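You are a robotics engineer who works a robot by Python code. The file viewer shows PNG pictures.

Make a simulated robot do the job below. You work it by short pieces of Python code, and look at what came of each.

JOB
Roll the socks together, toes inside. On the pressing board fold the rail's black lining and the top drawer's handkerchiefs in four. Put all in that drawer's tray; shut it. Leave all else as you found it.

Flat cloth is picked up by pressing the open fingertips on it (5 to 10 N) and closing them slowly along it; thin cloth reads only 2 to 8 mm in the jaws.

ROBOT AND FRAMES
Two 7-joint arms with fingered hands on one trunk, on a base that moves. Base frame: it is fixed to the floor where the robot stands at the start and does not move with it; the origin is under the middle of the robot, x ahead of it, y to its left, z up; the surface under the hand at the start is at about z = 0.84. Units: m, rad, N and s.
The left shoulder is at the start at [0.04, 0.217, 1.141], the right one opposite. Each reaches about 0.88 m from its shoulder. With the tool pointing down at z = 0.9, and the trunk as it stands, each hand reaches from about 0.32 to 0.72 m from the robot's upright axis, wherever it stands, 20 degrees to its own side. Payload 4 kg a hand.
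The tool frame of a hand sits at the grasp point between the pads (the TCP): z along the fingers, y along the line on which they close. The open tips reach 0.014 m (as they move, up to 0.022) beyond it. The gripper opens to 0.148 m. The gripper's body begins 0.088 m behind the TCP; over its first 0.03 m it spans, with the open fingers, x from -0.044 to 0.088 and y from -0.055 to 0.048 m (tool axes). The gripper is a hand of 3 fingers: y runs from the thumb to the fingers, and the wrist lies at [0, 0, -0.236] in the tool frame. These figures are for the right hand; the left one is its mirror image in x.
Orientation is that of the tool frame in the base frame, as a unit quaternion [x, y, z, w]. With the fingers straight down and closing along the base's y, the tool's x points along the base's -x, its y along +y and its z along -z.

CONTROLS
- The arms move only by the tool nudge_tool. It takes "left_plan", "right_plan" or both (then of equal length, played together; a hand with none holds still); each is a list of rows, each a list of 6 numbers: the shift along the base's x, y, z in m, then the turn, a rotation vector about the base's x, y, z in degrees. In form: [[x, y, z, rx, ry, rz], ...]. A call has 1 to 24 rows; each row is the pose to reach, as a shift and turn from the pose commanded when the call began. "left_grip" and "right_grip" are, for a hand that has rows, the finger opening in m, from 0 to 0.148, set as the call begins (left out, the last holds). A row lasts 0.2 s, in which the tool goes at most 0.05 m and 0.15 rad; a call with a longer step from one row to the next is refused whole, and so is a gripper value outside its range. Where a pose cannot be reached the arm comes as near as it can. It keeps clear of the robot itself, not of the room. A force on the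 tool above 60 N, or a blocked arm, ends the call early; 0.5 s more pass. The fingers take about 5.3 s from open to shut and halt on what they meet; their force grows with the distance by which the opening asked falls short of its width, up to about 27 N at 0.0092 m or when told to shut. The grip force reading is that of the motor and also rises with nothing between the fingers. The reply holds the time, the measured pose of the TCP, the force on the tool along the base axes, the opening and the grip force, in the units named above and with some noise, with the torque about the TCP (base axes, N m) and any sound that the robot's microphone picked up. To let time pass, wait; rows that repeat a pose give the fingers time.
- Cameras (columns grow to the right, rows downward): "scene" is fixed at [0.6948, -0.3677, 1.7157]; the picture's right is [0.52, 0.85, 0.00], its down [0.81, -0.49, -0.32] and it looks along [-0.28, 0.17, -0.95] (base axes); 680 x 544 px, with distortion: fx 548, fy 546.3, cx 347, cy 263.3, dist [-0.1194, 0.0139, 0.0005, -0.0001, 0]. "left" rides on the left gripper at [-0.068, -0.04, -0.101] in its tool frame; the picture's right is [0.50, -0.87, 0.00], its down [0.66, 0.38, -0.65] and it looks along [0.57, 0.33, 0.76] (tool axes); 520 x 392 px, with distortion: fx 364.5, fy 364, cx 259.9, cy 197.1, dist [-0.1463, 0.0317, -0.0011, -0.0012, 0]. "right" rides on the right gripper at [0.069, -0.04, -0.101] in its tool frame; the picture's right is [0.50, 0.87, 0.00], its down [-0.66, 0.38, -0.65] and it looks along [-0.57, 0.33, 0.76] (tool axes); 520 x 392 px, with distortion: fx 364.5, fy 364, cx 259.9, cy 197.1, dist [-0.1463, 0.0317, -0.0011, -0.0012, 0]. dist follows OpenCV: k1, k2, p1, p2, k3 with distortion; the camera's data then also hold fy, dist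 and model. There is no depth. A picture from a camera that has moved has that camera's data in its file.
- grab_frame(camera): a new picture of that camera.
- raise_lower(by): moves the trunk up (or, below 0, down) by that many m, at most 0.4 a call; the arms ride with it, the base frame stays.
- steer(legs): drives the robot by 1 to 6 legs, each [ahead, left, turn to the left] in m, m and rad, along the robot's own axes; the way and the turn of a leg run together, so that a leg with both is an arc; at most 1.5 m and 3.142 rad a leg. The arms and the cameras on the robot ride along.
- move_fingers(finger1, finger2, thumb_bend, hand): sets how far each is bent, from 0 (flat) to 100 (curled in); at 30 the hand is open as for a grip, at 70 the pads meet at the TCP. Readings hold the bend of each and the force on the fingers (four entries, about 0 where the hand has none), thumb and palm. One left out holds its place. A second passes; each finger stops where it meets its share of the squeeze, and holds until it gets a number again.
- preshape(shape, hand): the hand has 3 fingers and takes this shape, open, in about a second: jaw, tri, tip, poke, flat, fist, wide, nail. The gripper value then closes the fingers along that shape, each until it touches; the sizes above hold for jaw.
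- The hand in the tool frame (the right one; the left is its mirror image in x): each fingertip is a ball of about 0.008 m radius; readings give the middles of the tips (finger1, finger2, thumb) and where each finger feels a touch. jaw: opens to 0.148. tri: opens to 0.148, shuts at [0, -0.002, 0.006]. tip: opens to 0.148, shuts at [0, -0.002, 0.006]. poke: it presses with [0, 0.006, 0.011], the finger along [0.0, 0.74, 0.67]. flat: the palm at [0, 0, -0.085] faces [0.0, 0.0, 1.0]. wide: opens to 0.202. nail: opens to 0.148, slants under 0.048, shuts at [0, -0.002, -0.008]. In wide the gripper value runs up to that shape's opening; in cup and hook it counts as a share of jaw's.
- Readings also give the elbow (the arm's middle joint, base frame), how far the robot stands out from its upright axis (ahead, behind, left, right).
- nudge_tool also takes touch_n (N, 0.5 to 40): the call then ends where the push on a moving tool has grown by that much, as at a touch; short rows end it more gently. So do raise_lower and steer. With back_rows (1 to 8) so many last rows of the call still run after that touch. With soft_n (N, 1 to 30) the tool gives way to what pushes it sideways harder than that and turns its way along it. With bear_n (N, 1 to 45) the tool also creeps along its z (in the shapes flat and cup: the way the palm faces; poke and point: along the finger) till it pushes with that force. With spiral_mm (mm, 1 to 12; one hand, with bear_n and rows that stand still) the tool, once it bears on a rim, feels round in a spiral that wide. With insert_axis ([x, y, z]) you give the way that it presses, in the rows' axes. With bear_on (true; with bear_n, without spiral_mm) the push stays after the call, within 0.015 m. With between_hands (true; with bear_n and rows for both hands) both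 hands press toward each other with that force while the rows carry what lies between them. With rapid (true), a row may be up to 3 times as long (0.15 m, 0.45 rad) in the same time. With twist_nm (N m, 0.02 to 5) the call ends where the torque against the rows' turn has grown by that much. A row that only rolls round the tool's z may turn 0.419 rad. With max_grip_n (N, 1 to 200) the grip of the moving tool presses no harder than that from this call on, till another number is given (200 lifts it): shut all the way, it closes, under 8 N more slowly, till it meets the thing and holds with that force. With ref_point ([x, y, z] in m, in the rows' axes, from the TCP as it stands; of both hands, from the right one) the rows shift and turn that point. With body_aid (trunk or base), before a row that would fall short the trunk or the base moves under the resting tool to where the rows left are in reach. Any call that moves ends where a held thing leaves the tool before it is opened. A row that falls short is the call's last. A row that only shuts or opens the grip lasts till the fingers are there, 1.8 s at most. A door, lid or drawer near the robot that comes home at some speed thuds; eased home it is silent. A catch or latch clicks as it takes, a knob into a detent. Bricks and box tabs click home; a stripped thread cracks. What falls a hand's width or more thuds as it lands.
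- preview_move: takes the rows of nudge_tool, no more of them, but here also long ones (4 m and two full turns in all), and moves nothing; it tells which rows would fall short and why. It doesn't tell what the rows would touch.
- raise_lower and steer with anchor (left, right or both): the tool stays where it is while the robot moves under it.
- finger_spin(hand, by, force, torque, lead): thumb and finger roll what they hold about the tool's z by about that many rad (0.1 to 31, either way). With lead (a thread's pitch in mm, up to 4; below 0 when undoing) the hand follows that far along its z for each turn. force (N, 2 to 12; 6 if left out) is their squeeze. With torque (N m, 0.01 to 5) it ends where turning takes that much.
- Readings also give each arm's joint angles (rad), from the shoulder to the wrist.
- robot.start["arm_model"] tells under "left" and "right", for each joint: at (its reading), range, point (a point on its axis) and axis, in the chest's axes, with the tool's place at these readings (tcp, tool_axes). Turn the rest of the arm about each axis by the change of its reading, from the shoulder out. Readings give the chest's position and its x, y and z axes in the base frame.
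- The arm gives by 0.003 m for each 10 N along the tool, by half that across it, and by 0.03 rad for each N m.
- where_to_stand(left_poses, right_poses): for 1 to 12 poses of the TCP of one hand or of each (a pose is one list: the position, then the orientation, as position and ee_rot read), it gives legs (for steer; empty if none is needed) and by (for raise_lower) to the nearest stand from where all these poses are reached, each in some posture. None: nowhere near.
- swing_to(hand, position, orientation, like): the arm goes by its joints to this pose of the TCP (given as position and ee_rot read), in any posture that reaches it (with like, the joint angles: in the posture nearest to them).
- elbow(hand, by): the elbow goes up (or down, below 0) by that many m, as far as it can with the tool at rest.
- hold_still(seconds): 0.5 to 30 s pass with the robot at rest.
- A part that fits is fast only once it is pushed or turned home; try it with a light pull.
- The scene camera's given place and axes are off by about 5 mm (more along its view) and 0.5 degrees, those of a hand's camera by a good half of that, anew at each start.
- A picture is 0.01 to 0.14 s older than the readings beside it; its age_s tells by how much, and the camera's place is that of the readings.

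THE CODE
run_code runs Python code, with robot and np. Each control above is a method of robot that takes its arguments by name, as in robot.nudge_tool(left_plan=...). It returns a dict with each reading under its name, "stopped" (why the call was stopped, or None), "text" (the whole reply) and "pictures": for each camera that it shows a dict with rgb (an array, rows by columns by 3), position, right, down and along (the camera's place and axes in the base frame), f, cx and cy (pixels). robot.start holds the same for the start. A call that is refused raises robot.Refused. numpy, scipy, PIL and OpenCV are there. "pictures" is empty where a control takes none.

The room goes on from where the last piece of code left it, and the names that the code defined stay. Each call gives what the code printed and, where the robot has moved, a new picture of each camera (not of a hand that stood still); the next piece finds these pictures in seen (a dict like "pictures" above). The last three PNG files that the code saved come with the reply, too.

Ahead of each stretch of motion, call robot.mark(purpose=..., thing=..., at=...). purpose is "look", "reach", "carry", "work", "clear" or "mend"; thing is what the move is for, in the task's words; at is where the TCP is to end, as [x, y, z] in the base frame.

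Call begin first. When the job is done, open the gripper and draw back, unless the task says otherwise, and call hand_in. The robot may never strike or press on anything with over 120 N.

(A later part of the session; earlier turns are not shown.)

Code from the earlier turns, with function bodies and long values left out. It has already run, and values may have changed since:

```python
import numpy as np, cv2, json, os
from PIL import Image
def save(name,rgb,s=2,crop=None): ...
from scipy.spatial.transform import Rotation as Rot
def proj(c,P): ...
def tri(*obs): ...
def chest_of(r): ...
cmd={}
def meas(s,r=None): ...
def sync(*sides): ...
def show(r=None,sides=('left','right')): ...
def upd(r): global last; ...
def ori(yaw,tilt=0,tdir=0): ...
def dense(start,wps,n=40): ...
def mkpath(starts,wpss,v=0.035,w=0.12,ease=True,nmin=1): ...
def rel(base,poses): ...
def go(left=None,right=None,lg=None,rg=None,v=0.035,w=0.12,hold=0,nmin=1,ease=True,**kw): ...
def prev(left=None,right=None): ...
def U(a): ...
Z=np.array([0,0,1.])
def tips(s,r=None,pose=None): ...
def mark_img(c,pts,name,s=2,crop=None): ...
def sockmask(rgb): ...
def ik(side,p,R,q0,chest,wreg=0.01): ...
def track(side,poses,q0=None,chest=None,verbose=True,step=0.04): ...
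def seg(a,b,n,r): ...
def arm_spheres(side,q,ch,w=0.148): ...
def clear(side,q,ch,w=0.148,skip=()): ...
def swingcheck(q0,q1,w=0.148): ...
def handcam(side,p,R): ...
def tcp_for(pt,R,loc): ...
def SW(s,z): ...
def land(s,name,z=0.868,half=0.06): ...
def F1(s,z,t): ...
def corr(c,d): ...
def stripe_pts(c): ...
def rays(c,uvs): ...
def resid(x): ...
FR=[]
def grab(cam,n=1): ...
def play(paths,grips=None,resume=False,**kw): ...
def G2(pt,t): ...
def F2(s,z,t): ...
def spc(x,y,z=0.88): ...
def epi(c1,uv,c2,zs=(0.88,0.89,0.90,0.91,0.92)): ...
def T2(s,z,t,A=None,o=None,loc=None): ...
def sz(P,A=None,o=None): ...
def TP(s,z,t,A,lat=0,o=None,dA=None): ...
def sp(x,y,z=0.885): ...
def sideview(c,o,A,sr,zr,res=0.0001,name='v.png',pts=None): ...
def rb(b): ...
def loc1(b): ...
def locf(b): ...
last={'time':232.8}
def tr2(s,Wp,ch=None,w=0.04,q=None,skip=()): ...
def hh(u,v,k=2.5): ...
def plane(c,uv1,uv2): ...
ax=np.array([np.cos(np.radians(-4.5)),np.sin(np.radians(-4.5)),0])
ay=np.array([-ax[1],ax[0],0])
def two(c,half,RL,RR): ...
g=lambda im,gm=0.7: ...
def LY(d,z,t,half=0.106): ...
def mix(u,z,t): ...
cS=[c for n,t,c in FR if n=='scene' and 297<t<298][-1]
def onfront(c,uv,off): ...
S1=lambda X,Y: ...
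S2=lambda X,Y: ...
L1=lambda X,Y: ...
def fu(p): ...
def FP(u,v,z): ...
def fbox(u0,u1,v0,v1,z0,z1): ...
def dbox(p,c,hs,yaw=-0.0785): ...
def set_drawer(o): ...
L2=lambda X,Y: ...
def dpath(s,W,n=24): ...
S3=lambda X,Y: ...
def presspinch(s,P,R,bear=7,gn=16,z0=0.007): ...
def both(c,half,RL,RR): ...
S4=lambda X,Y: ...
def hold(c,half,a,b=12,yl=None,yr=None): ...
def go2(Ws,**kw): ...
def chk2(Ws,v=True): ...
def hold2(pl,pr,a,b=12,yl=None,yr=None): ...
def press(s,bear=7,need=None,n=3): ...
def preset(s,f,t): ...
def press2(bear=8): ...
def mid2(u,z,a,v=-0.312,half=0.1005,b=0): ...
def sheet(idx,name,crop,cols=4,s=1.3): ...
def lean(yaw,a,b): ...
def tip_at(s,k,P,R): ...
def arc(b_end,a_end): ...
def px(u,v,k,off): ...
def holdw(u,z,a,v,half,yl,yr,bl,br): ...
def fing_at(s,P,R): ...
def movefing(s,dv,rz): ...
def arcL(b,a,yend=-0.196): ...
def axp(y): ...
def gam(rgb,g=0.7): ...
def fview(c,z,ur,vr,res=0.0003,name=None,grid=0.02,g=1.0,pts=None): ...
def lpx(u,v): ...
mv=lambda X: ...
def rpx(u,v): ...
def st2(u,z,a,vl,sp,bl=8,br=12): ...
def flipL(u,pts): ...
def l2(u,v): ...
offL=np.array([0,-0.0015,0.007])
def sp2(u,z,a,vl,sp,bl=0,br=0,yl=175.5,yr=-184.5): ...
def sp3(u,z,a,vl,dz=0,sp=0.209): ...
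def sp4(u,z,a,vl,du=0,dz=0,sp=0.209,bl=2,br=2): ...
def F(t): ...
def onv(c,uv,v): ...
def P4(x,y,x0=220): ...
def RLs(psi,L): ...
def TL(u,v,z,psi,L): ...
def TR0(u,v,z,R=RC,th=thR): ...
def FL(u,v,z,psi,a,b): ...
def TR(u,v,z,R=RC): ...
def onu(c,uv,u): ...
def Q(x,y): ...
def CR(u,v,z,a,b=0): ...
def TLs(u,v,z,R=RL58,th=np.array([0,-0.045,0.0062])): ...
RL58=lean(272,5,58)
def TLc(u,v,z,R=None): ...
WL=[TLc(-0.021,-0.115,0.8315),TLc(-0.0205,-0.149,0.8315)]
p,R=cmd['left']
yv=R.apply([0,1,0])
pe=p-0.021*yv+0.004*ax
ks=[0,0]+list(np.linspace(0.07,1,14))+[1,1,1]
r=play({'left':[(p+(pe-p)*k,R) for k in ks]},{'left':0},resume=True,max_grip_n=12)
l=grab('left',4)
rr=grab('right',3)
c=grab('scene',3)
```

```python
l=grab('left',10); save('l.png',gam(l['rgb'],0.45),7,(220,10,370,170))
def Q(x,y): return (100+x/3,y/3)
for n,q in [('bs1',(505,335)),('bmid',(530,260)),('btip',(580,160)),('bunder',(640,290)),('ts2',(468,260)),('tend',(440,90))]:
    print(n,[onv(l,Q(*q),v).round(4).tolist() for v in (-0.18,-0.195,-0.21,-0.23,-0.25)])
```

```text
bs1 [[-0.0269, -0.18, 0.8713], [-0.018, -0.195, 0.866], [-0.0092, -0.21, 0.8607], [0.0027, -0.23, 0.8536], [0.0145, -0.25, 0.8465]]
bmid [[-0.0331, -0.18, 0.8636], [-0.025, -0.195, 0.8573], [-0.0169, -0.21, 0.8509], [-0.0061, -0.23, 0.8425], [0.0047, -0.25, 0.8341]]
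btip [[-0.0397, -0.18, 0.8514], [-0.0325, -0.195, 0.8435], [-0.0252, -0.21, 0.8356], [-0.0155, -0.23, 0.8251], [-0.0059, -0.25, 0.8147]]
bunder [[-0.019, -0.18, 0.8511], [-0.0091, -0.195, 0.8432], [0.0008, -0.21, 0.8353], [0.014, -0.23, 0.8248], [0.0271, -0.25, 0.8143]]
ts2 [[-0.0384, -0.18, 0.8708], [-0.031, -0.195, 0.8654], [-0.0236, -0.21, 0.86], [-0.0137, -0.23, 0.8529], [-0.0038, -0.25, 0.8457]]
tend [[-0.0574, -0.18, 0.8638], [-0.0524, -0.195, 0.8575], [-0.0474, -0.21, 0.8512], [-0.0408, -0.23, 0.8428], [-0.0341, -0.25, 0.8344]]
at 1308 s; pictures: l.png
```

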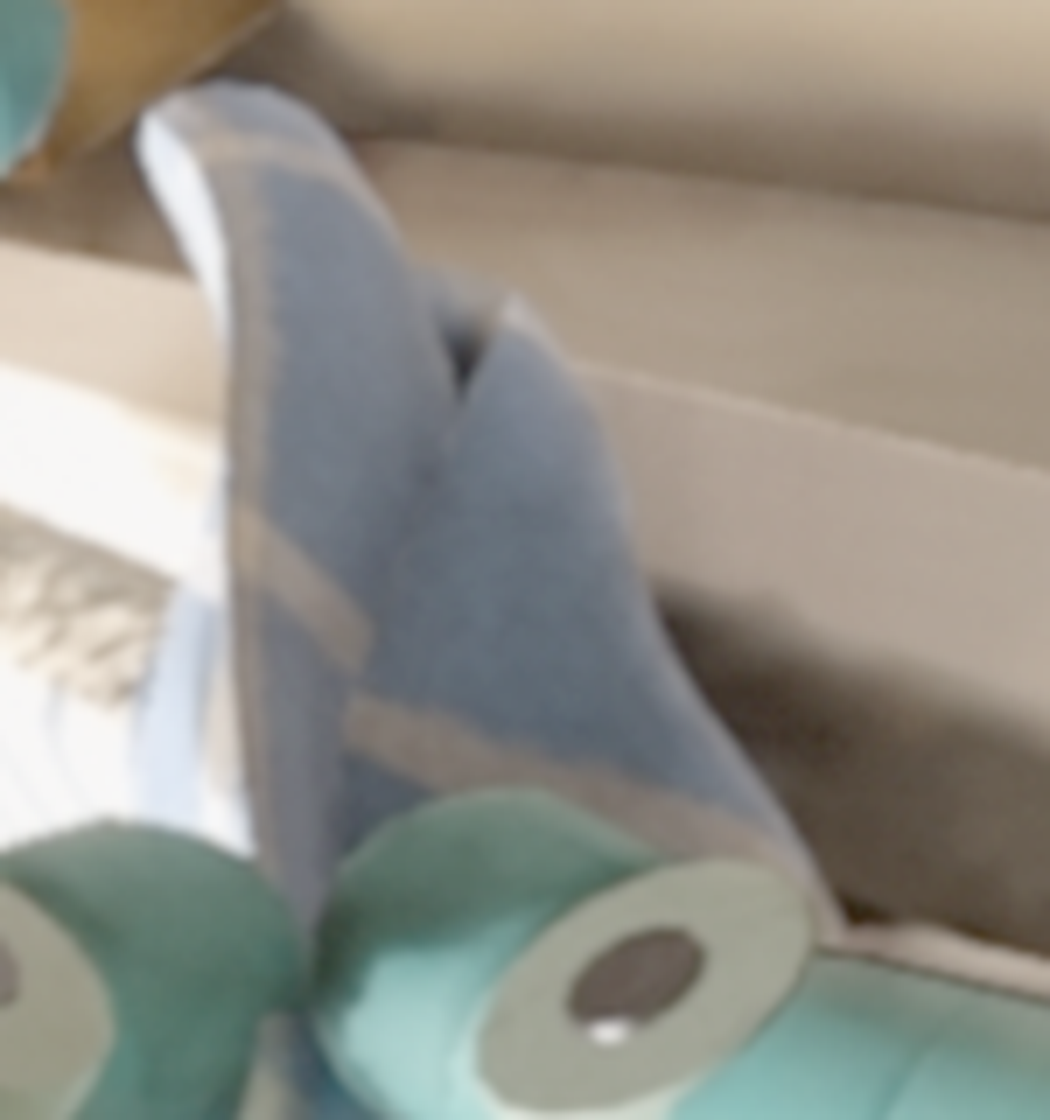

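```python
def hand_spheres(s,P,R,ft=None):
    ft=np.array(ft if ft is not None else last[s+'_fingertips']); out=[]
    for k in range(3):
        t=ft[k]; rho=np.hypot(t[0],t[1]); d=np.array([0,-1.0,0]) if k==2 else np.array([np.sign(t[0])*0.866,0.5,0])
        pts=[(t,0.008),(d*(rho+0.019-0.12*rho)+[0,0,-0.008],0.012),(d*(0.038+0.45*rho)+[0,0,-0.038],0.013),(d*0.04+[0,0,-0.088],0.014)]
        for (a,ra),(b,rb) in zip(pts[:-1],pts[1:]):
            for f in np.linspace(0,1,5): out.append((np.array(a)*(1-f)+np.array(b)*f,ra*(1-f)+rb*f,'f%d'%k))
    for z in (-0.11,-0.15,-0.19,-0.23): out.append((np.array([0,0,z]),0.05,'body'))
    cp=np.array([0.069 if s=='right' else -0.068,-0.04,-0.101]); out+= [(cp+[0,0,-0.01],0.026,'cam'),(cp*[0.7,0.7,1]+[0,0,-0.03],0.02,'cam')]
    return [(np.array(P)+R.apply(p),r_,n) for p,r_,n in out]
def hgap(Lp,Rp,fl=None,fr=None):
    A=hand_spheres('left',Lp[0]-offL,Lp[1],fl); B=hand_spheres('right',Rp[0],Rp[1],fr)
    return min((round(float(np.linalg.norm(a-b)-ra-rb),4),na,nb) for a,ra,na in A for b,rb,nb in B)
# check the model against the scene picture
c=grab('scene',2); im=cv2.resize(c['rgb'][80:230,300:500],None,fx=5,fy=5,interpolation=cv2.INTER_CUBIC).copy()
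for s in ('left','right'):
    p,R=meas(s)
    for q,r_,n in hand_spheres(s,p,R):
        uv=(proj(c,np.array([q]))[0]-[300,80])*5; cv2.circle(im,(int(uv[0]),int(uv[1])),int(r_*548/0.88*5),(255,0,0),1)
Image.fromarray(im).save('a.png')
pl,Rl=cmd['left']
for dz in (0.012,0.02,0.028):
  Lp=(pl+Z*dz+0.002*ax+0.002*ay,Rl)
  for roll in (0,15,25):
    Rr=lean(-362,56,0)*Rot.from_euler('z',roll,degrees=True)
    print(dz,roll,[[hgap(Lp,TR(u,v,0.849,Rr))[0] for u in (-0.04,-0.025,-0.01,0.004)] for v in (-0.19,-0.2)])
```

```text
0.012 0 [[-0.0152, -0.0187, -0.0184, -0.0154], [-0.0102, -0.0129, -0.0105, -0.008]]
0.012 15 [[-0.0005, -0.0006, -0.0076, -0.0212], [0.0081, 0.0073, -0.0076, -0.0212]]
0.012 25 [[0.0126, 0.0017, -0.0131, -0.0263], [0.0179, 0.0035, -0.0103, -0.0217]]
0.02 0 [[-0.0179, -0.0205, -0.0209, -0.02], [-0.0152, -0.0172, -0.0155, -0.0128]]
0.02 15 [[-0.0043, -0.0044, -0.0059, -0.0183], [0.0048, 0.0048, -0.0063, -0.0197]]
0.02 25 [[0.0094, 0.0014, -0.0135, -0.0272], [0.0174, 0.0025, -0.0123, -0.0259]]
0.028 0 [[-0.0218, -0.0167, -0.0215, -0.0216], [-0.0197, -0.0191, -0.0196, -0.0152]]
0.028 15 [[-0.0071, -0.0074, -0.006, -0.0133], [0.0017, 0.0016, -0.0043, -0.0165]]
0.028 25 [[0.0067, 0.0026, -0.0116, -0.0238], [0.0155, 0.0025, -0.0124, -0.026]]
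at 1308 s; pictures: a.png
```

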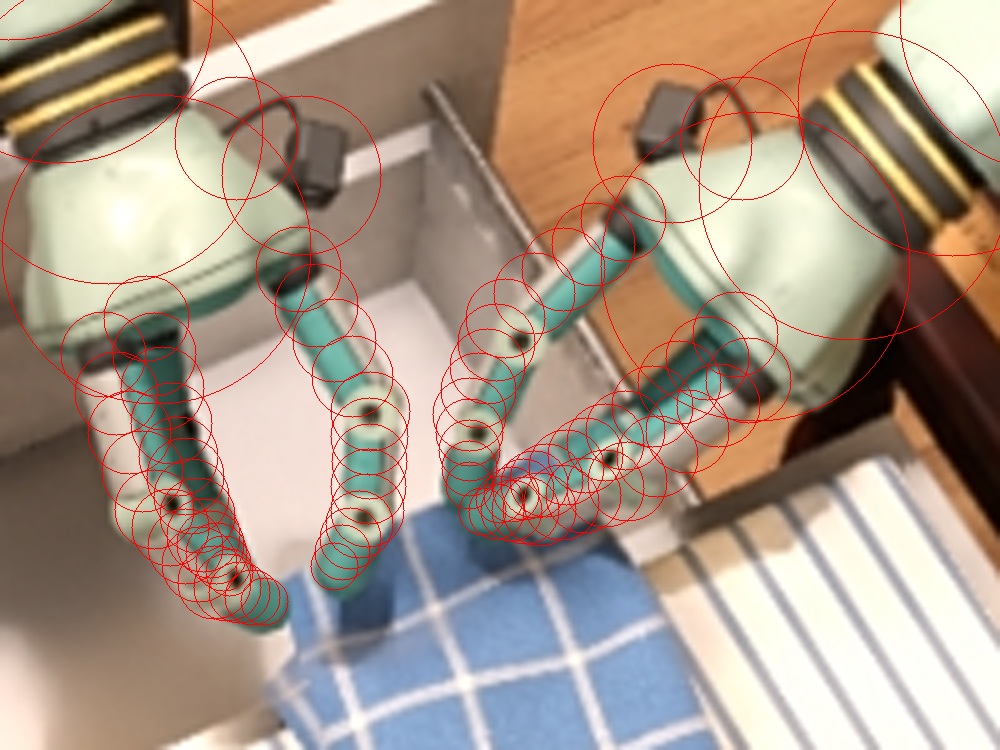

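```python
import itertools
def hs_np(s,P,R,ft=None):
    A=hand_spheres(s,P,R,ft); return np.array([a[0] for a in A]),np.array([a[1] for a in A]),[a[2] for a in A]
def gap(A,B):
    D=np.linalg.norm(A[0][:,None]-B[0][None],axis=2)-A[1][:,None]-B[1][None]; i,j=np.unravel_index(D.argmin(),D.shape); return round(float(D[i,j]),4),A[2][i],B[2][j]
pm,Rm=meas('left'); pinch=pm+Rm.apply([0,-0.002,0.006]); print(fu(pinch))
def Lpose(psi,L,dz,du=0.002,dv=0.002):
    R=RLs(psi,L); return (pinch+Z*dz+du*ax+dv*ay-R.apply([0,-0.002,0.006]),R)
def RRs(psi,L,roll):
    d=np.radians(psi+364.5); return lean(psi,L*np.cos(d),-L*np.sin(d))*Rot.from_euler('z',roll,degrees=True)
res=[]
for psi,L,dz in itertools.product((272,255,240),(58,70),(0.015,0.025)):
    A=hs_np('left',*Lpose(psi,L,dz))
    for ps,Lr,roll,v in itertools.product((-362,-350,-338),(45,56),(0,12,24),(-0.19,-0.2)):
        Rr=RRs(ps,Lr,roll); d=np.radians(ps+364.5)
        g=min(gap(A,hs_np('right',*TR(u,v+(u-0.0)*np.tan(d),0.849,Rr))) for u in (-0.04,-0.02,0.0))
        res.append((g,psi,L,dz,ps,Lr,roll,v))
res.sort(reverse=True)
for x in res[:10]: print(x)
print()
for x in [x for x in res if x[1]==272][:6]: print(x)
print()
for x in [x for x in res if x[1]==255 and x[4]==-350][:6]: print(x)
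```

```text
[-0.0196 -0.1678  0.8888]
((0.0185, 'f0', 'cam'), 272, 70, 0.015, -338, 56, 24, -0.2)
((0.0166, 'f1', 'f0'), 255, 70, 0.015, -338, 56, 24, -0.2)
((0.0156, 'f0', 'cam'), 272, 70, 0.025, -338, 56, 24, -0.2)
((0.0149, 'f0', 'cam'), 255, 70, 0.015, -350, 56, 24, -0.2)
((0.0139, 'f1', 'f0'), 240, 70, 0.015, -350, 56, 24, -0.2)
((0.0137, 'f1', 'f0'), 255, 70, 0.015, -338, 45, 24, -0.2)
((0.0128, 'f1', 'f0'), 255, 70, 0.025, -338, 56, 24, -0.2)
((0.0128, 'f1', 'f0'), 240, 70, 0.015, -350, 45, 24, -0.2)
((0.0123, 'f1', 'f0'), 255, 58, 0.015, -338, 56, 24, -0.2)
((0.0115, 'f1', 'f0'), 240, 70, 0.025, -350, 56, 24, -0.2)

((0.0185, 'f0', 'cam'), 272, 70, 0.015, -338, 56, 24, -0.2)
((0.0156, 'f0', 'cam'), 272, 70, 0.025, -338, 56, 24, -0.2)
((0.0114, 'f0', 'cam'), 272, 58, 0.015, -338, 56, 24, -0.2)
((0.0112, 'f0', 'cam'), 272, 70, 0.015, -338, 56, 24, -0.19)
((0.0101, 'f0', 'cam'), 272, 58, 0.025, -338, 56, 24, -0.2)
((0.0088, 'f0', 'cam'), 272, 70, 0.015, -338, 45, 24, -0.2)

((0.0149, 'f0', 'cam'), 255, 70, 0.015, -350, 56, 24, -0.2)
((0.011, 'f0', 'cam'), 255, 70, 0.025, -350, 56, 24, -0.2)
((0.0094, 'f0', 'cam'), 255, 70, 0.015, -350, 56, 24, -0.19)
((0.0078, 'f0', 'cam'), 255, 58, 0.015, -350, 56, 24, -0.2)
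((0.0067, 'f0', 'cam'), 255, 70, 0.015, -350, 45, 24, -0.2)
((0.0059, 'f0', 'cam'), 255, 70, 0.025, -350, 56, 24, -0.19)
at 1308 s; pictures: none, as the robot has not moved
```

```python
Lp=Lpose(268,70,0.024,du=0.003,dv=0.003); Lc=(Lp[0]+(cmd['left'][0]-pm),Lp[1])
RE=RRs(-338,56,24)
Rp=TR(-0.052,-0.222,0.846,RE)
print(gap(hs_np('left',*Lp),hs_np('right',*Rp)),[gap(hs_np('left',*Lp),hs_np('right',*TR(u,-0.195+u*0.5,0.849,RE))) for u in (-0.03,-0.015,-0.003)])
tr2('right',[Rp,TR(-0.003,-0.196,0.849,RE)],w=0.06,skip=('board',)); tr2('left',[Lc],w=0,skip=())
if 'every row' in prev(left=[Lc],right=[Rp])['text']:
    r=go(left=[Lc],right=[Rp],v=0.012,w=0.08,resume=True); show(r)
    l=grab('left',6); save('l.png',gam(l['rgb'],0.5),3,(100,0,430,280))
    rr=grab('right',4); c=grab('scene',3)
    save('r.png',gam(rr['rgb'],0.6),2)
    fview(c,0.868,(-0.06,0.16),(-0.30,-0.05),res=0.00025,name='a.png')
```

```text
(0.0244, 'f1', 'f0') [(0.0168, 'f1', 'f0'), (0.0151, 'f1', 'f0'), (0.014, 'f1', 'f0')]
[ 0.37 -0.13  0.9 ] err 0.000 0.0 q [ 1.04  0.38 -1.59  2.2   0.62 -1.72  2.29] elb [ 0.2  -0.48  1.02] wr [ 0.19 -0.2   1.03]
       [('top', 0.035), ('iron', 0.14), ('panel', 0.143)]
[ 0.42 -0.11  0.9 ] err 0.000 0.0 q [ 1.11  0.31 -1.58  2.    0.63 -1.55  2.21] elb [ 0.22 -0.46  1.04] wr [ 0.24 -0.18  1.03]
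       [('top', 0.019), ('iron', 0.134), ('panel', 0.166)]
[ 0.37 -0.06  0.92] err 0.000 0.0 q [ 0.82  0.88 -1.04  1.65 -1.15  1.05  1.52] elb [0.16 0.33 1.03] wr [0.38 0.16 1.  ]
       [('board', 0.037), ('top', 0.045), ('dleft', 0.136)]
every row is in reach
left fingertips at the last pose, as now bent (base frame): [[0.367, -0.067, 0.915], [0.377, -0.068, 0.915], [0.373, -0.059, 0.902]]
right fingertips at the last pose, as now bent (base frame): [[0.376, -0.118, 0.905], [0.38, -0.143, 0.896], [0.333, -0.117, 0.846]]
t 1309.7 stopped None
left p [ 0.3724 -0.0581  0.9162] z [-0.04 -0.94 -0.34] y [-0.01 -0.34  0.94] F [1.5, -0.8, 1.3] w 0.0 gf 12.3 ff [0.0, 0.0, 0.0, 0.1, 0.0, 0.0] 
    q [0.81, 0.887, -1.047, 1.653, -1.14, 1.051, 1.492] elb [0.155, 0.328, 1.031]
right p [ 0.3684 -0.1313  0.8975] z [ 0.77  0.31 -0.56] y [ 0.62 -0.19  0.76] F [1.2, -1.2, 3.9] w 0.0583 gf 0.1 ff [0.0, 0.0, 0.0, 0.1, 0.0, 0.0] 
    q [1.056, 0.374, -1.616, 2.204, 0.618, -1.738, 2.321] elb [0.202, -0.483, 1.019]
at 1310 s; pictures: scene, right, left, l.png, r.png, a.png
```

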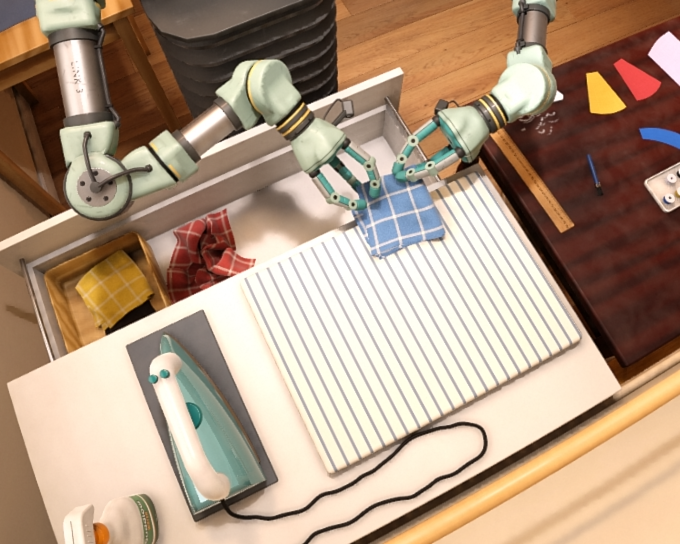

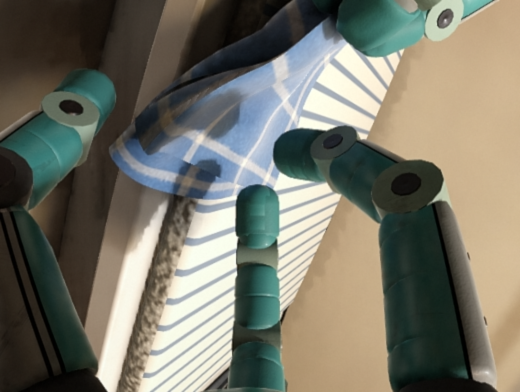

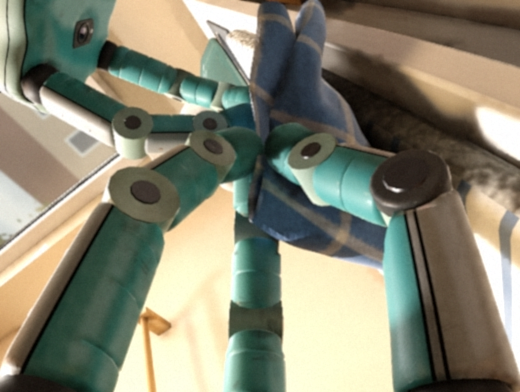

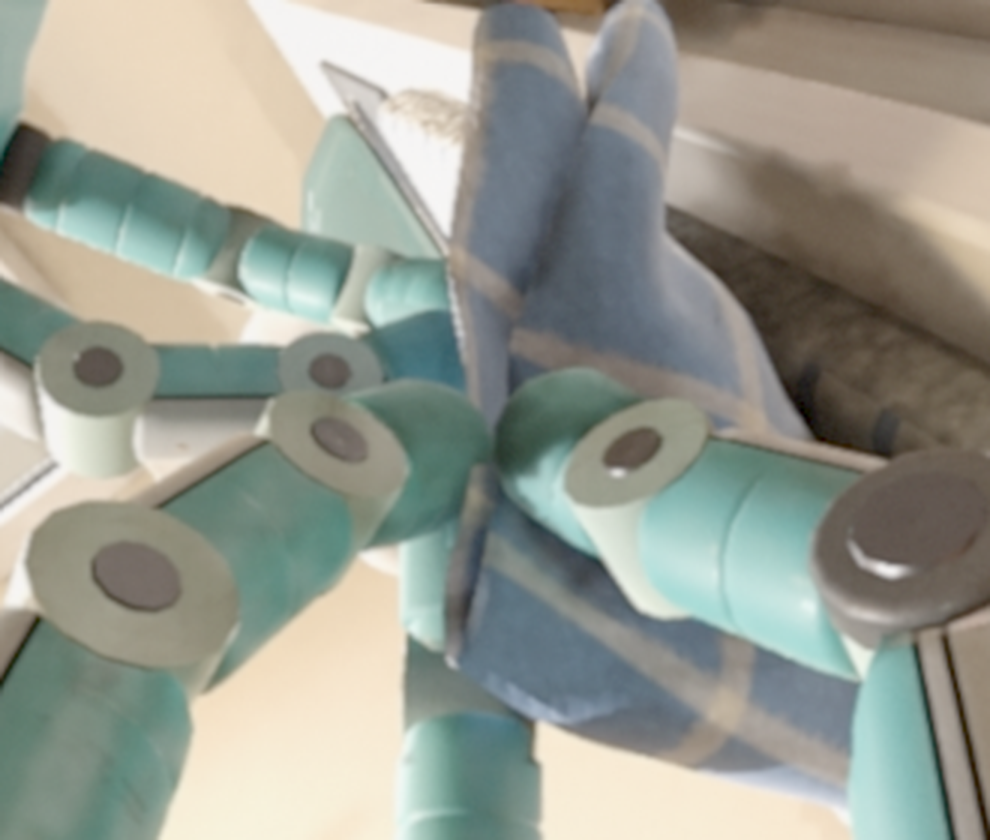

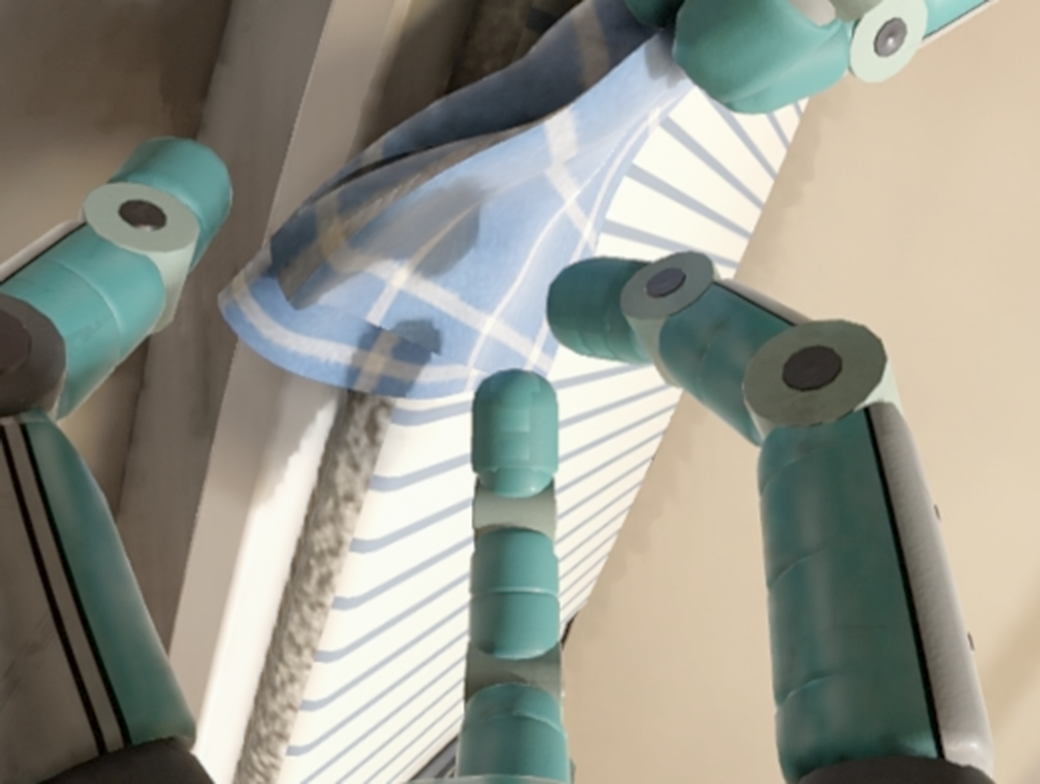

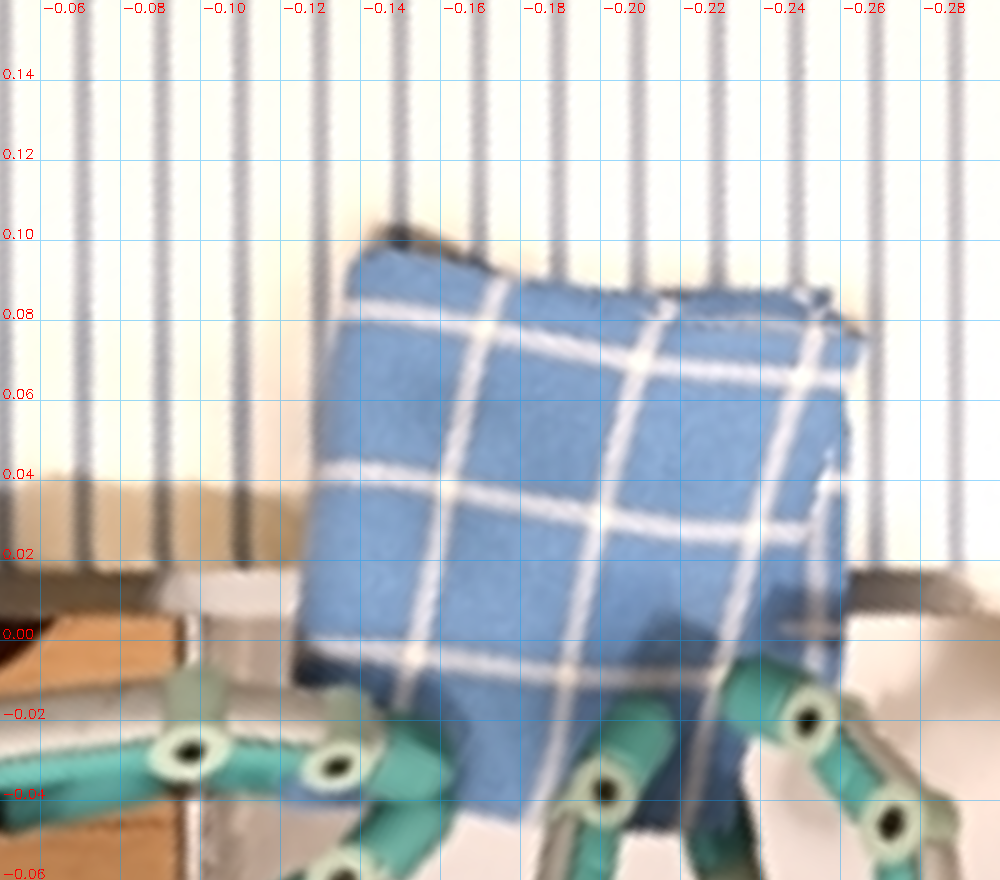

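```python
t=tri((l,(298.3,38.3)),(rr,(183,80))); print('bs2',F(t),t[1])
t=tri((l,(271,113)),(rr,(297,40))); print('bs1',F(t),t[1])
t=tri((l,(252,85)),(rr,(278,58))); print('ts2',F(t),t[1])
for q in [(215,52),(255,33)]: print('under',[onv(rr,q,v).round(4).tolist() for v in (-0.185,-0.195,-0.205)])
A=hs_np('left',*meas('left'))
for roll in (24,16):
  RE2=RRs(-338,56,roll)
  print([gap(A,hs_np('right',*TR(u,v,0.85,RE2))) for u,v in ((-0.04,-0.205),(-0.025,-0.197),(-0.012,-0.193),(0.0,-0.19))])
```

```text
bs2 [-0.0319 -0.2079  0.8653] [0.0002, 0.0002]
bs1 [-0.0221 -0.1831  0.8961] [0.0002, 0.0002]
ts2 [-0.0325 -0.1913  0.8964] [0.0006, 0.0006]
under [[0.1918, -0.185, 0.7097], [-0.0195, -0.195, 0.8651], [-0.2308, -0.205, 1.0205]]
under [[-0.0231, -0.185, 0.8808], [-0.0949, -0.195, 0.9251], [-0.1666, -0.205, 0.9694]]
[(0.0102, 'f1', 'f0'), (0.0073, 'f1', 'f0'), (0.0078, 'f1', 'f0'), (0.0108, 'f1', 'f0')]
[(0.0005, 'f1', 'f0'), (-0.0043, 'f1', 'f0'), (-0.004, 'f1', 'f0'), (-0.0004, 'f1', 'f0')]
at 1310 s; pictures: none, as the robot has not moved
```

```python
WR=[TR(-0.04,-0.209,0.846,RE),TR(-0.02,-0.202,0.8495,RE),TR(-0.005,-0.198,0.8495,RE),TR(-0.005,-0.198,0.862,RE)]
print([gap(A,hs_np('right',*w_)) for w_ in WR])
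yv=RE.apply([0,1,0]); ftc=[[0.005,0.001,0.006],[-0.005,0.001,0.006],[0,-0.018,0.006]]
for k in (0.015,0.022,0.028): 
    P=WR[-1][0]-k*yv; print(k,gap(A,hs_np('right',P,RE,ftc)),[fu(P+RE.apply(t)).round(4).tolist() for t in ftc])
robot.mark(purpose='reach',thing='blue handkerchief',at=WR[-1][0].tolist())
if 'every row' in prev(right=WR)['text']:
    r=go(right=WR,v=0.01,touch_n=6,resume=True); show(r,('right',))
    print([fu(t).round(4).tolist() for t in tips('right')])
    l=grab('left',6); save('l.png',gam(l['rgb'],0.5),3,(100,0,430,280))
    rr=grab('right',4); c=grab('scene',3)
    save('r.png',gam(rr['rgb'],0.6),2)
```

```text
[(0.0122, 'f1', 'f0'), (0.0131, 'f1', 'f0'), (0.0146, 'f1', 'f0'), (0.0189, 'f1', 'f0')]
0.015 (0.0129, 'f1', 'f0') [[0.0259, -0.2005, 0.9022], [0.028, -0.2097, 0.8988], [0.0148, -0.2025, 0.8861]]
0.022 (0.0092, 'f1', 'f0') [[0.0215, -0.1996, 0.8969], [0.0235, -0.2087, 0.8935], [0.0104, -0.2016, 0.8808]]
0.028 (0.0061, 'f1', 'f0') [[0.0176, -0.1987, 0.8924], [0.0197, -0.2079, 0.889], [0.0065, -0.2008, 0.8763]]
every row is in reach
right fingertips at the last pose, as now bent (base frame): [[0.425, -0.098, 0.921], [0.429, -0.123, 0.912], [0.382, -0.097, 0.862]]
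t 1313.0 stopped None
right p [ 0.4177 -0.1111  0.9137] z [ 0.77  0.31 -0.56] y [ 0.62 -0.19  0.76] F [1.8, -0.5, 3.0] w 0.059 gf 0.1 ff [0.1, 0.0, 0.0, 0.0, 0.1, 0.0] 
    q [1.154, 0.314, -1.595, 2.044, 0.67, -1.604, 2.253] elb [0.225, -0.464, 1.047]
[[0.0383, -0.1957, 0.9207], [0.0449, -0.2201, 0.9123], [-0.0036, -0.1987, 0.8612]]
at 1313 s; pictures: scene, right, l.png, r.png
```

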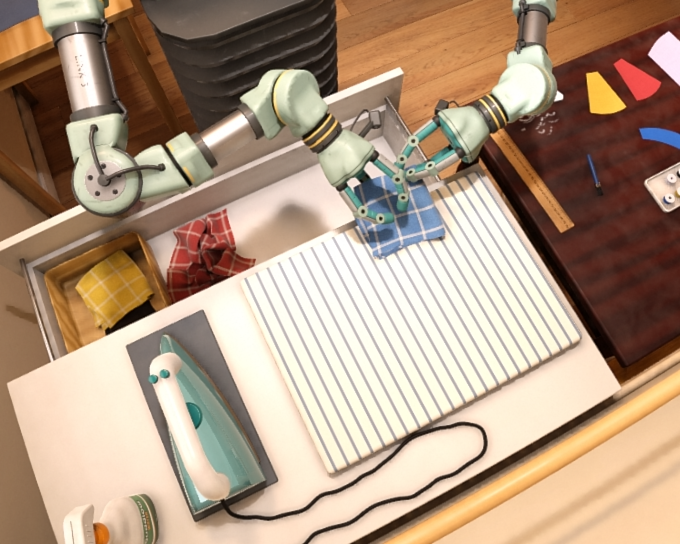

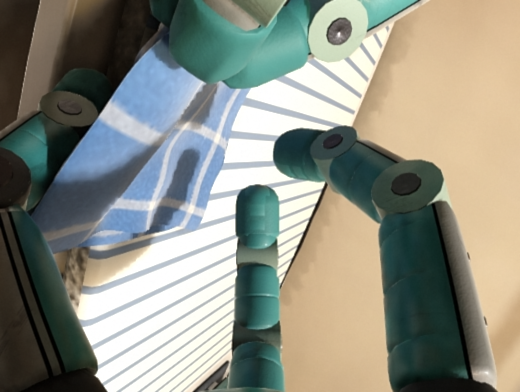

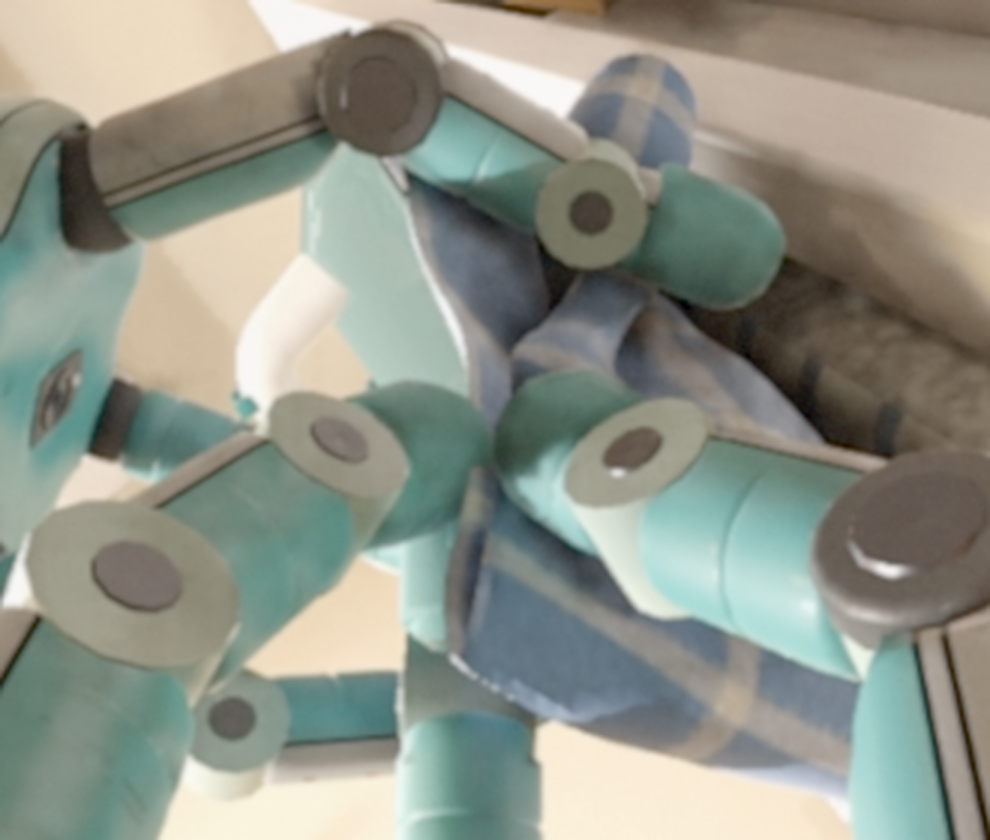

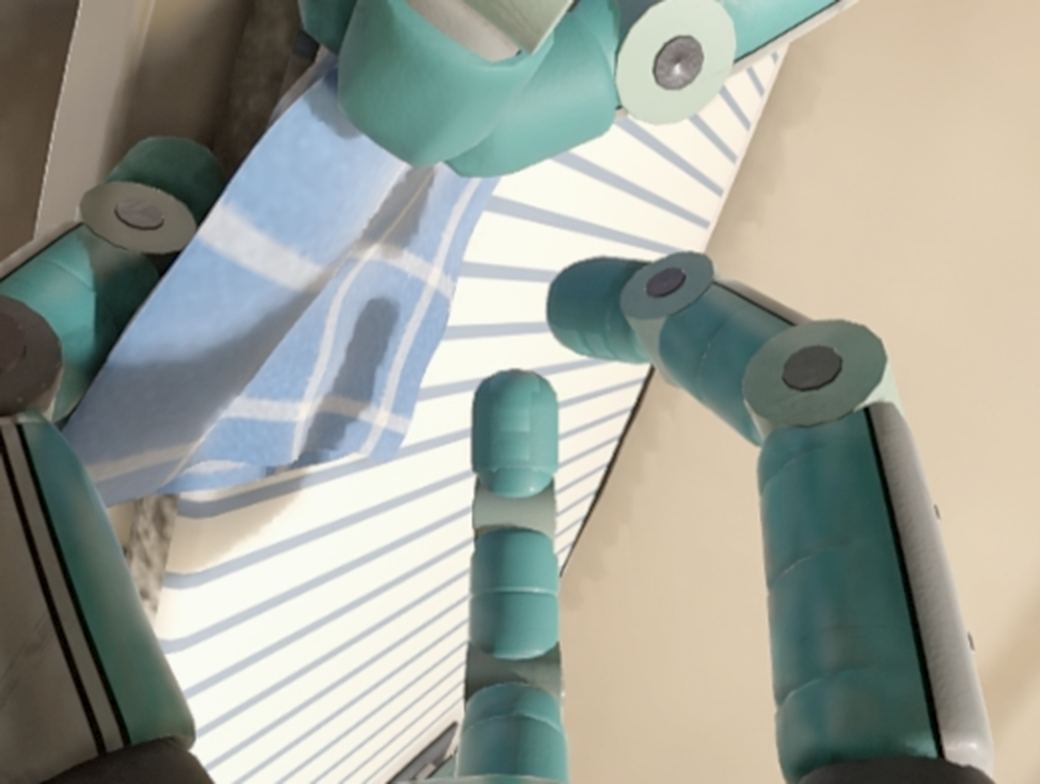

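```python
p,R=cmd['right']; yv=R.apply([0,1,0])
pe=p-0.019*yv
ks=[0,0,0]+list(np.linspace(0.07,1,14))+[1,1,1]
r=play({'right':[(p+(pe-p)*k,R) for k in ks]},{'right':0},resume=True,max_grip_n=14); show(r)
print([fu(t).round(4).tolist() for t in tips('right')],r['right_bend'])
l=grab('left',6); save('l.png',gam(l['rgb'],0.5),4,(170,0,430,220))
rr=grab('right',4); c=grab('scene',3)
save('r.png',gam(rr['rgb'],0.5),3,(60,0,400,280))
fview(c,0.868,(-0.06,0.16),(-0.30,-0.05),res=0.00025,name='a.png')
```

```text
t 1317.1 stopped None
left p [ 0.3731 -0.0582  0.9166] z [-0.04 -0.94 -0.34] y [-0.01 -0.34  0.94] F [2.0, -0.5, 1.3] w 0.0 gf 11.5 ff [0.0, 0.0, 0.0, 0.1, 0.0, 0.0] 
    q [0.813, 0.887, -1.047, 1.653, -1.141, 1.051, 1.494] elb [0.155, 0.328, 1.031]
right p [ 0.4055 -0.1074  0.8995] z [ 0.77  0.31 -0.56] y [ 0.62 -0.19  0.76] F [0.5, -0.6, 4.5] w 0.0 gf 13.6 ff [0.0, 0.0, 0.0, 0.0, 0.1, 0.0] 
    q [1.121, 0.305, -1.621, 2.054, 0.63, -1.625, 2.283] elb [0.221, -0.461, 1.036]
[[0.0267, -0.1998, 0.8991], [0.0277, -0.2081, 0.8952], [0.0175, -0.2029, 0.8864]] [70.0, 70.0, 68.0]
at 1317 s; pictures: scene, right, l.png, r.png, a.png
```

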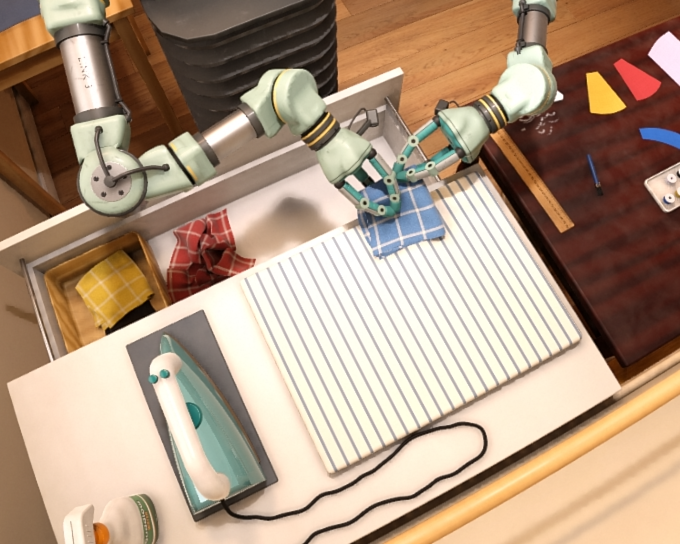

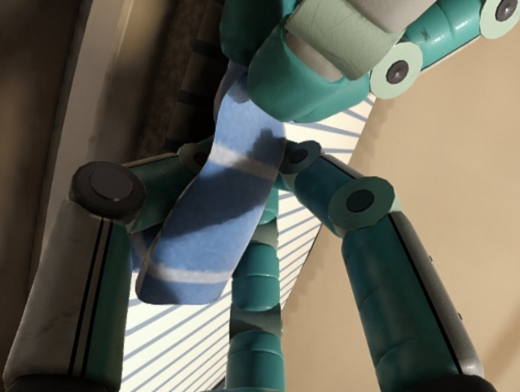

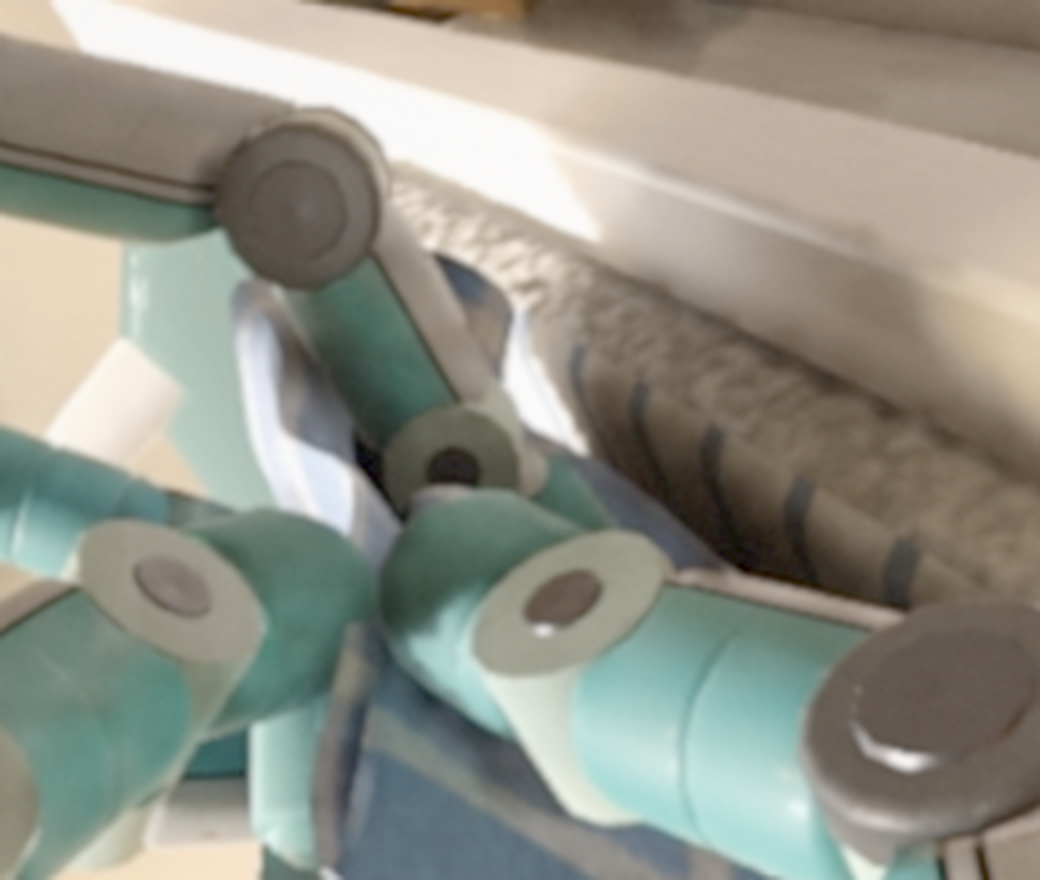

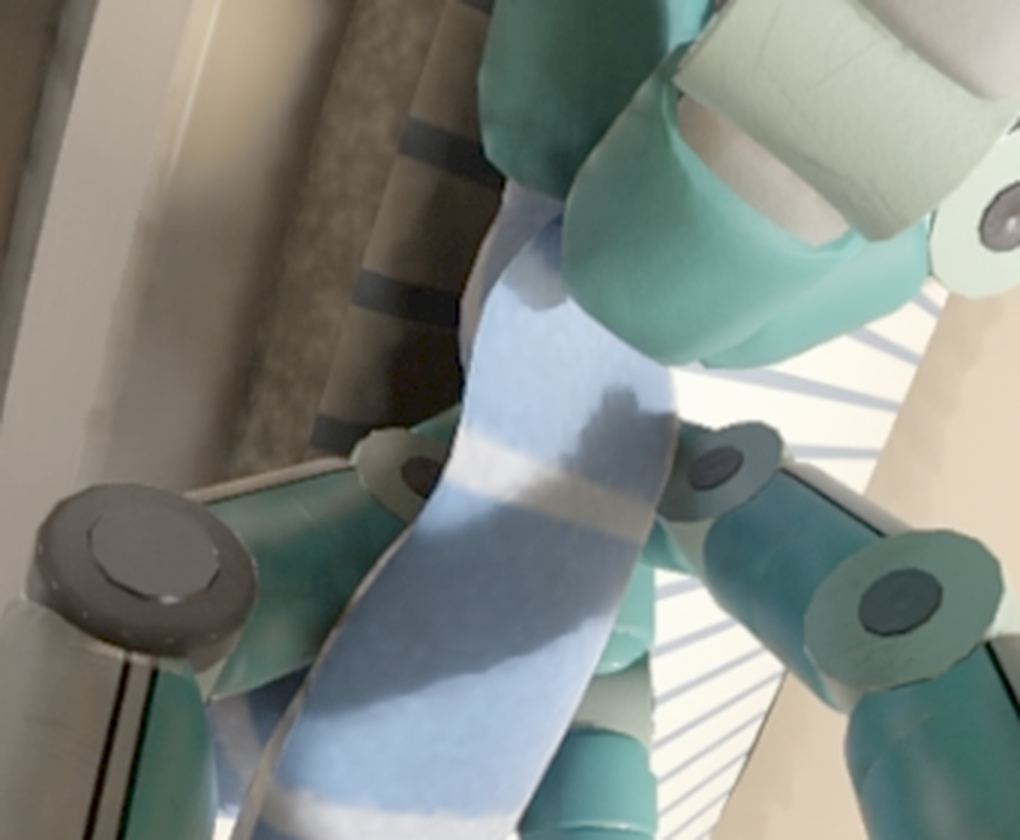

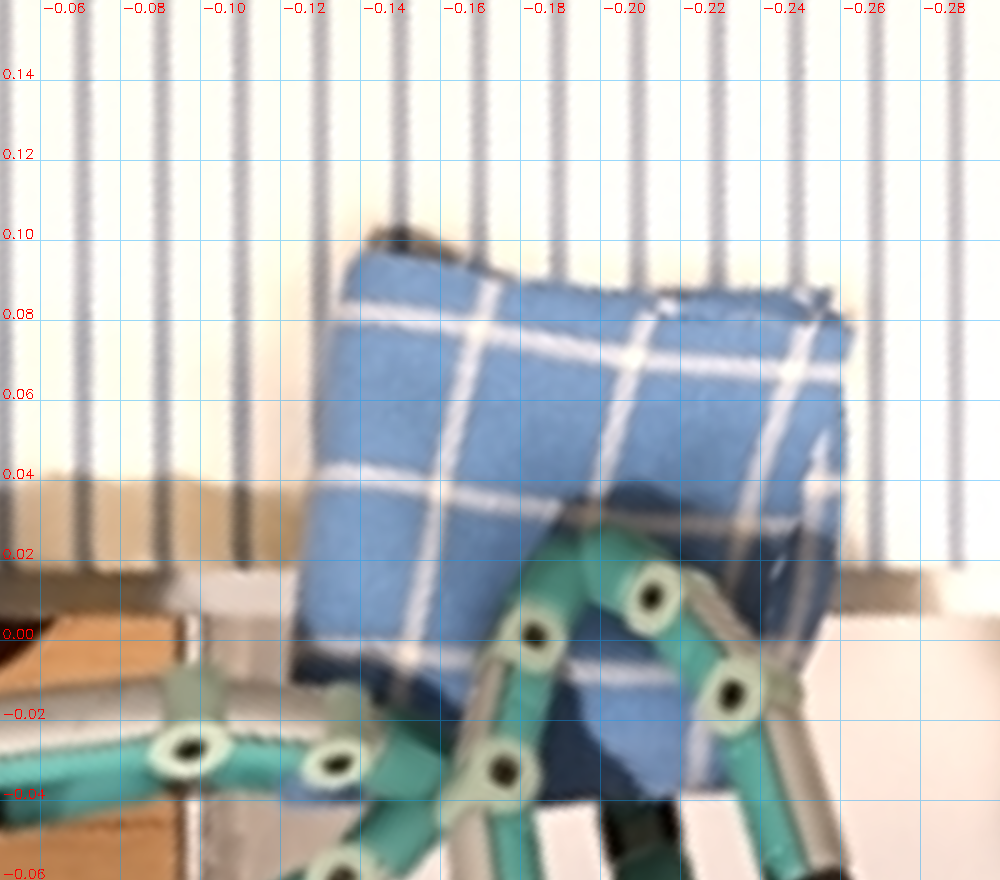

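```python
for c in ('scene','left','right'):
    fr=grab(c,3)
show()
save('s.png',FR['scene']['rgb'],2)
save('l.png',FR['left']['rgb'],2)
save('r.png',FR['right']['rgb'],2)
```

```text
t 1317.1 stopped None
left p [ 0.3731 -0.0582  0.9166] z [-0.04 -0.94 -0.34] y [-0.01 -0.34  0.94] F [2.0, -0.5, 1.3] w 0.0 gf 11.5 ff [0.0, 0.0, 0.0, 0.1, 0.0, 0.0] 
    q [0.813, 0.887, -1.047, 1.653, -1.141, 1.051, 1.494] elb [0.155, 0.328, 1.031]
right p [ 0.4055 -0.1074  0.8995] z [ 0.77  0.31 -0.56] y [ 0.62 -0.19  0.76] F [0.5, -0.6, 4.5] w 0.0 gf 13.6 ff [0.0, 0.0, 0.0, 0.0, 0.1, 0.0] 
    q [1.121, 0.305, -1.621, 2.054, 0.63, -1.625, 2.283] elb [0.221, -0.461, 1.036]
Traceback (most recent call last):
  File "code444", line 4, in <module>
    save('s.png',FR['scene']['rgb'],2)
                 ~~^^^^^^^^^
TypeError: list indices must be integers or slices, not str
at 1317 s; pictures: none, as the robot has not moved
```

```python
def G3(n=3,s=2,g=1.0):
    global cS,cL,cR
    cS=grab('scene',n); cL=grab('left',n); cR=grab('right',n)
    save('s.png',cS['rgb'],2); save('l.png',gam(cL['rgb'],g),s); save('r.png',gam(cR['rgb'],g),s)
G3()
print(fu(meas('left')[0]),fu(meas('right')[0]))
print([fu(t) for t in tips('left')],[fu(t) for t in tips('right')])
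```

```text
[-0.0164 -0.16    0.9166] [ 0.0198 -0.2065  0.8995]
[array([-0.0213, -0.1687,  0.9156]), array([-0.011 , -0.1697,  0.9153]), array([-0.0158, -0.1611,  0.9028])] [array([ 0.0267, -0.1998,  0.8991]), array([ 0.0277, -0.2081,  0.8952]), array([ 0.0175, -0.2029,  0.8864])]
at 1317 s; pictures: s.png, l.png, r.png
```

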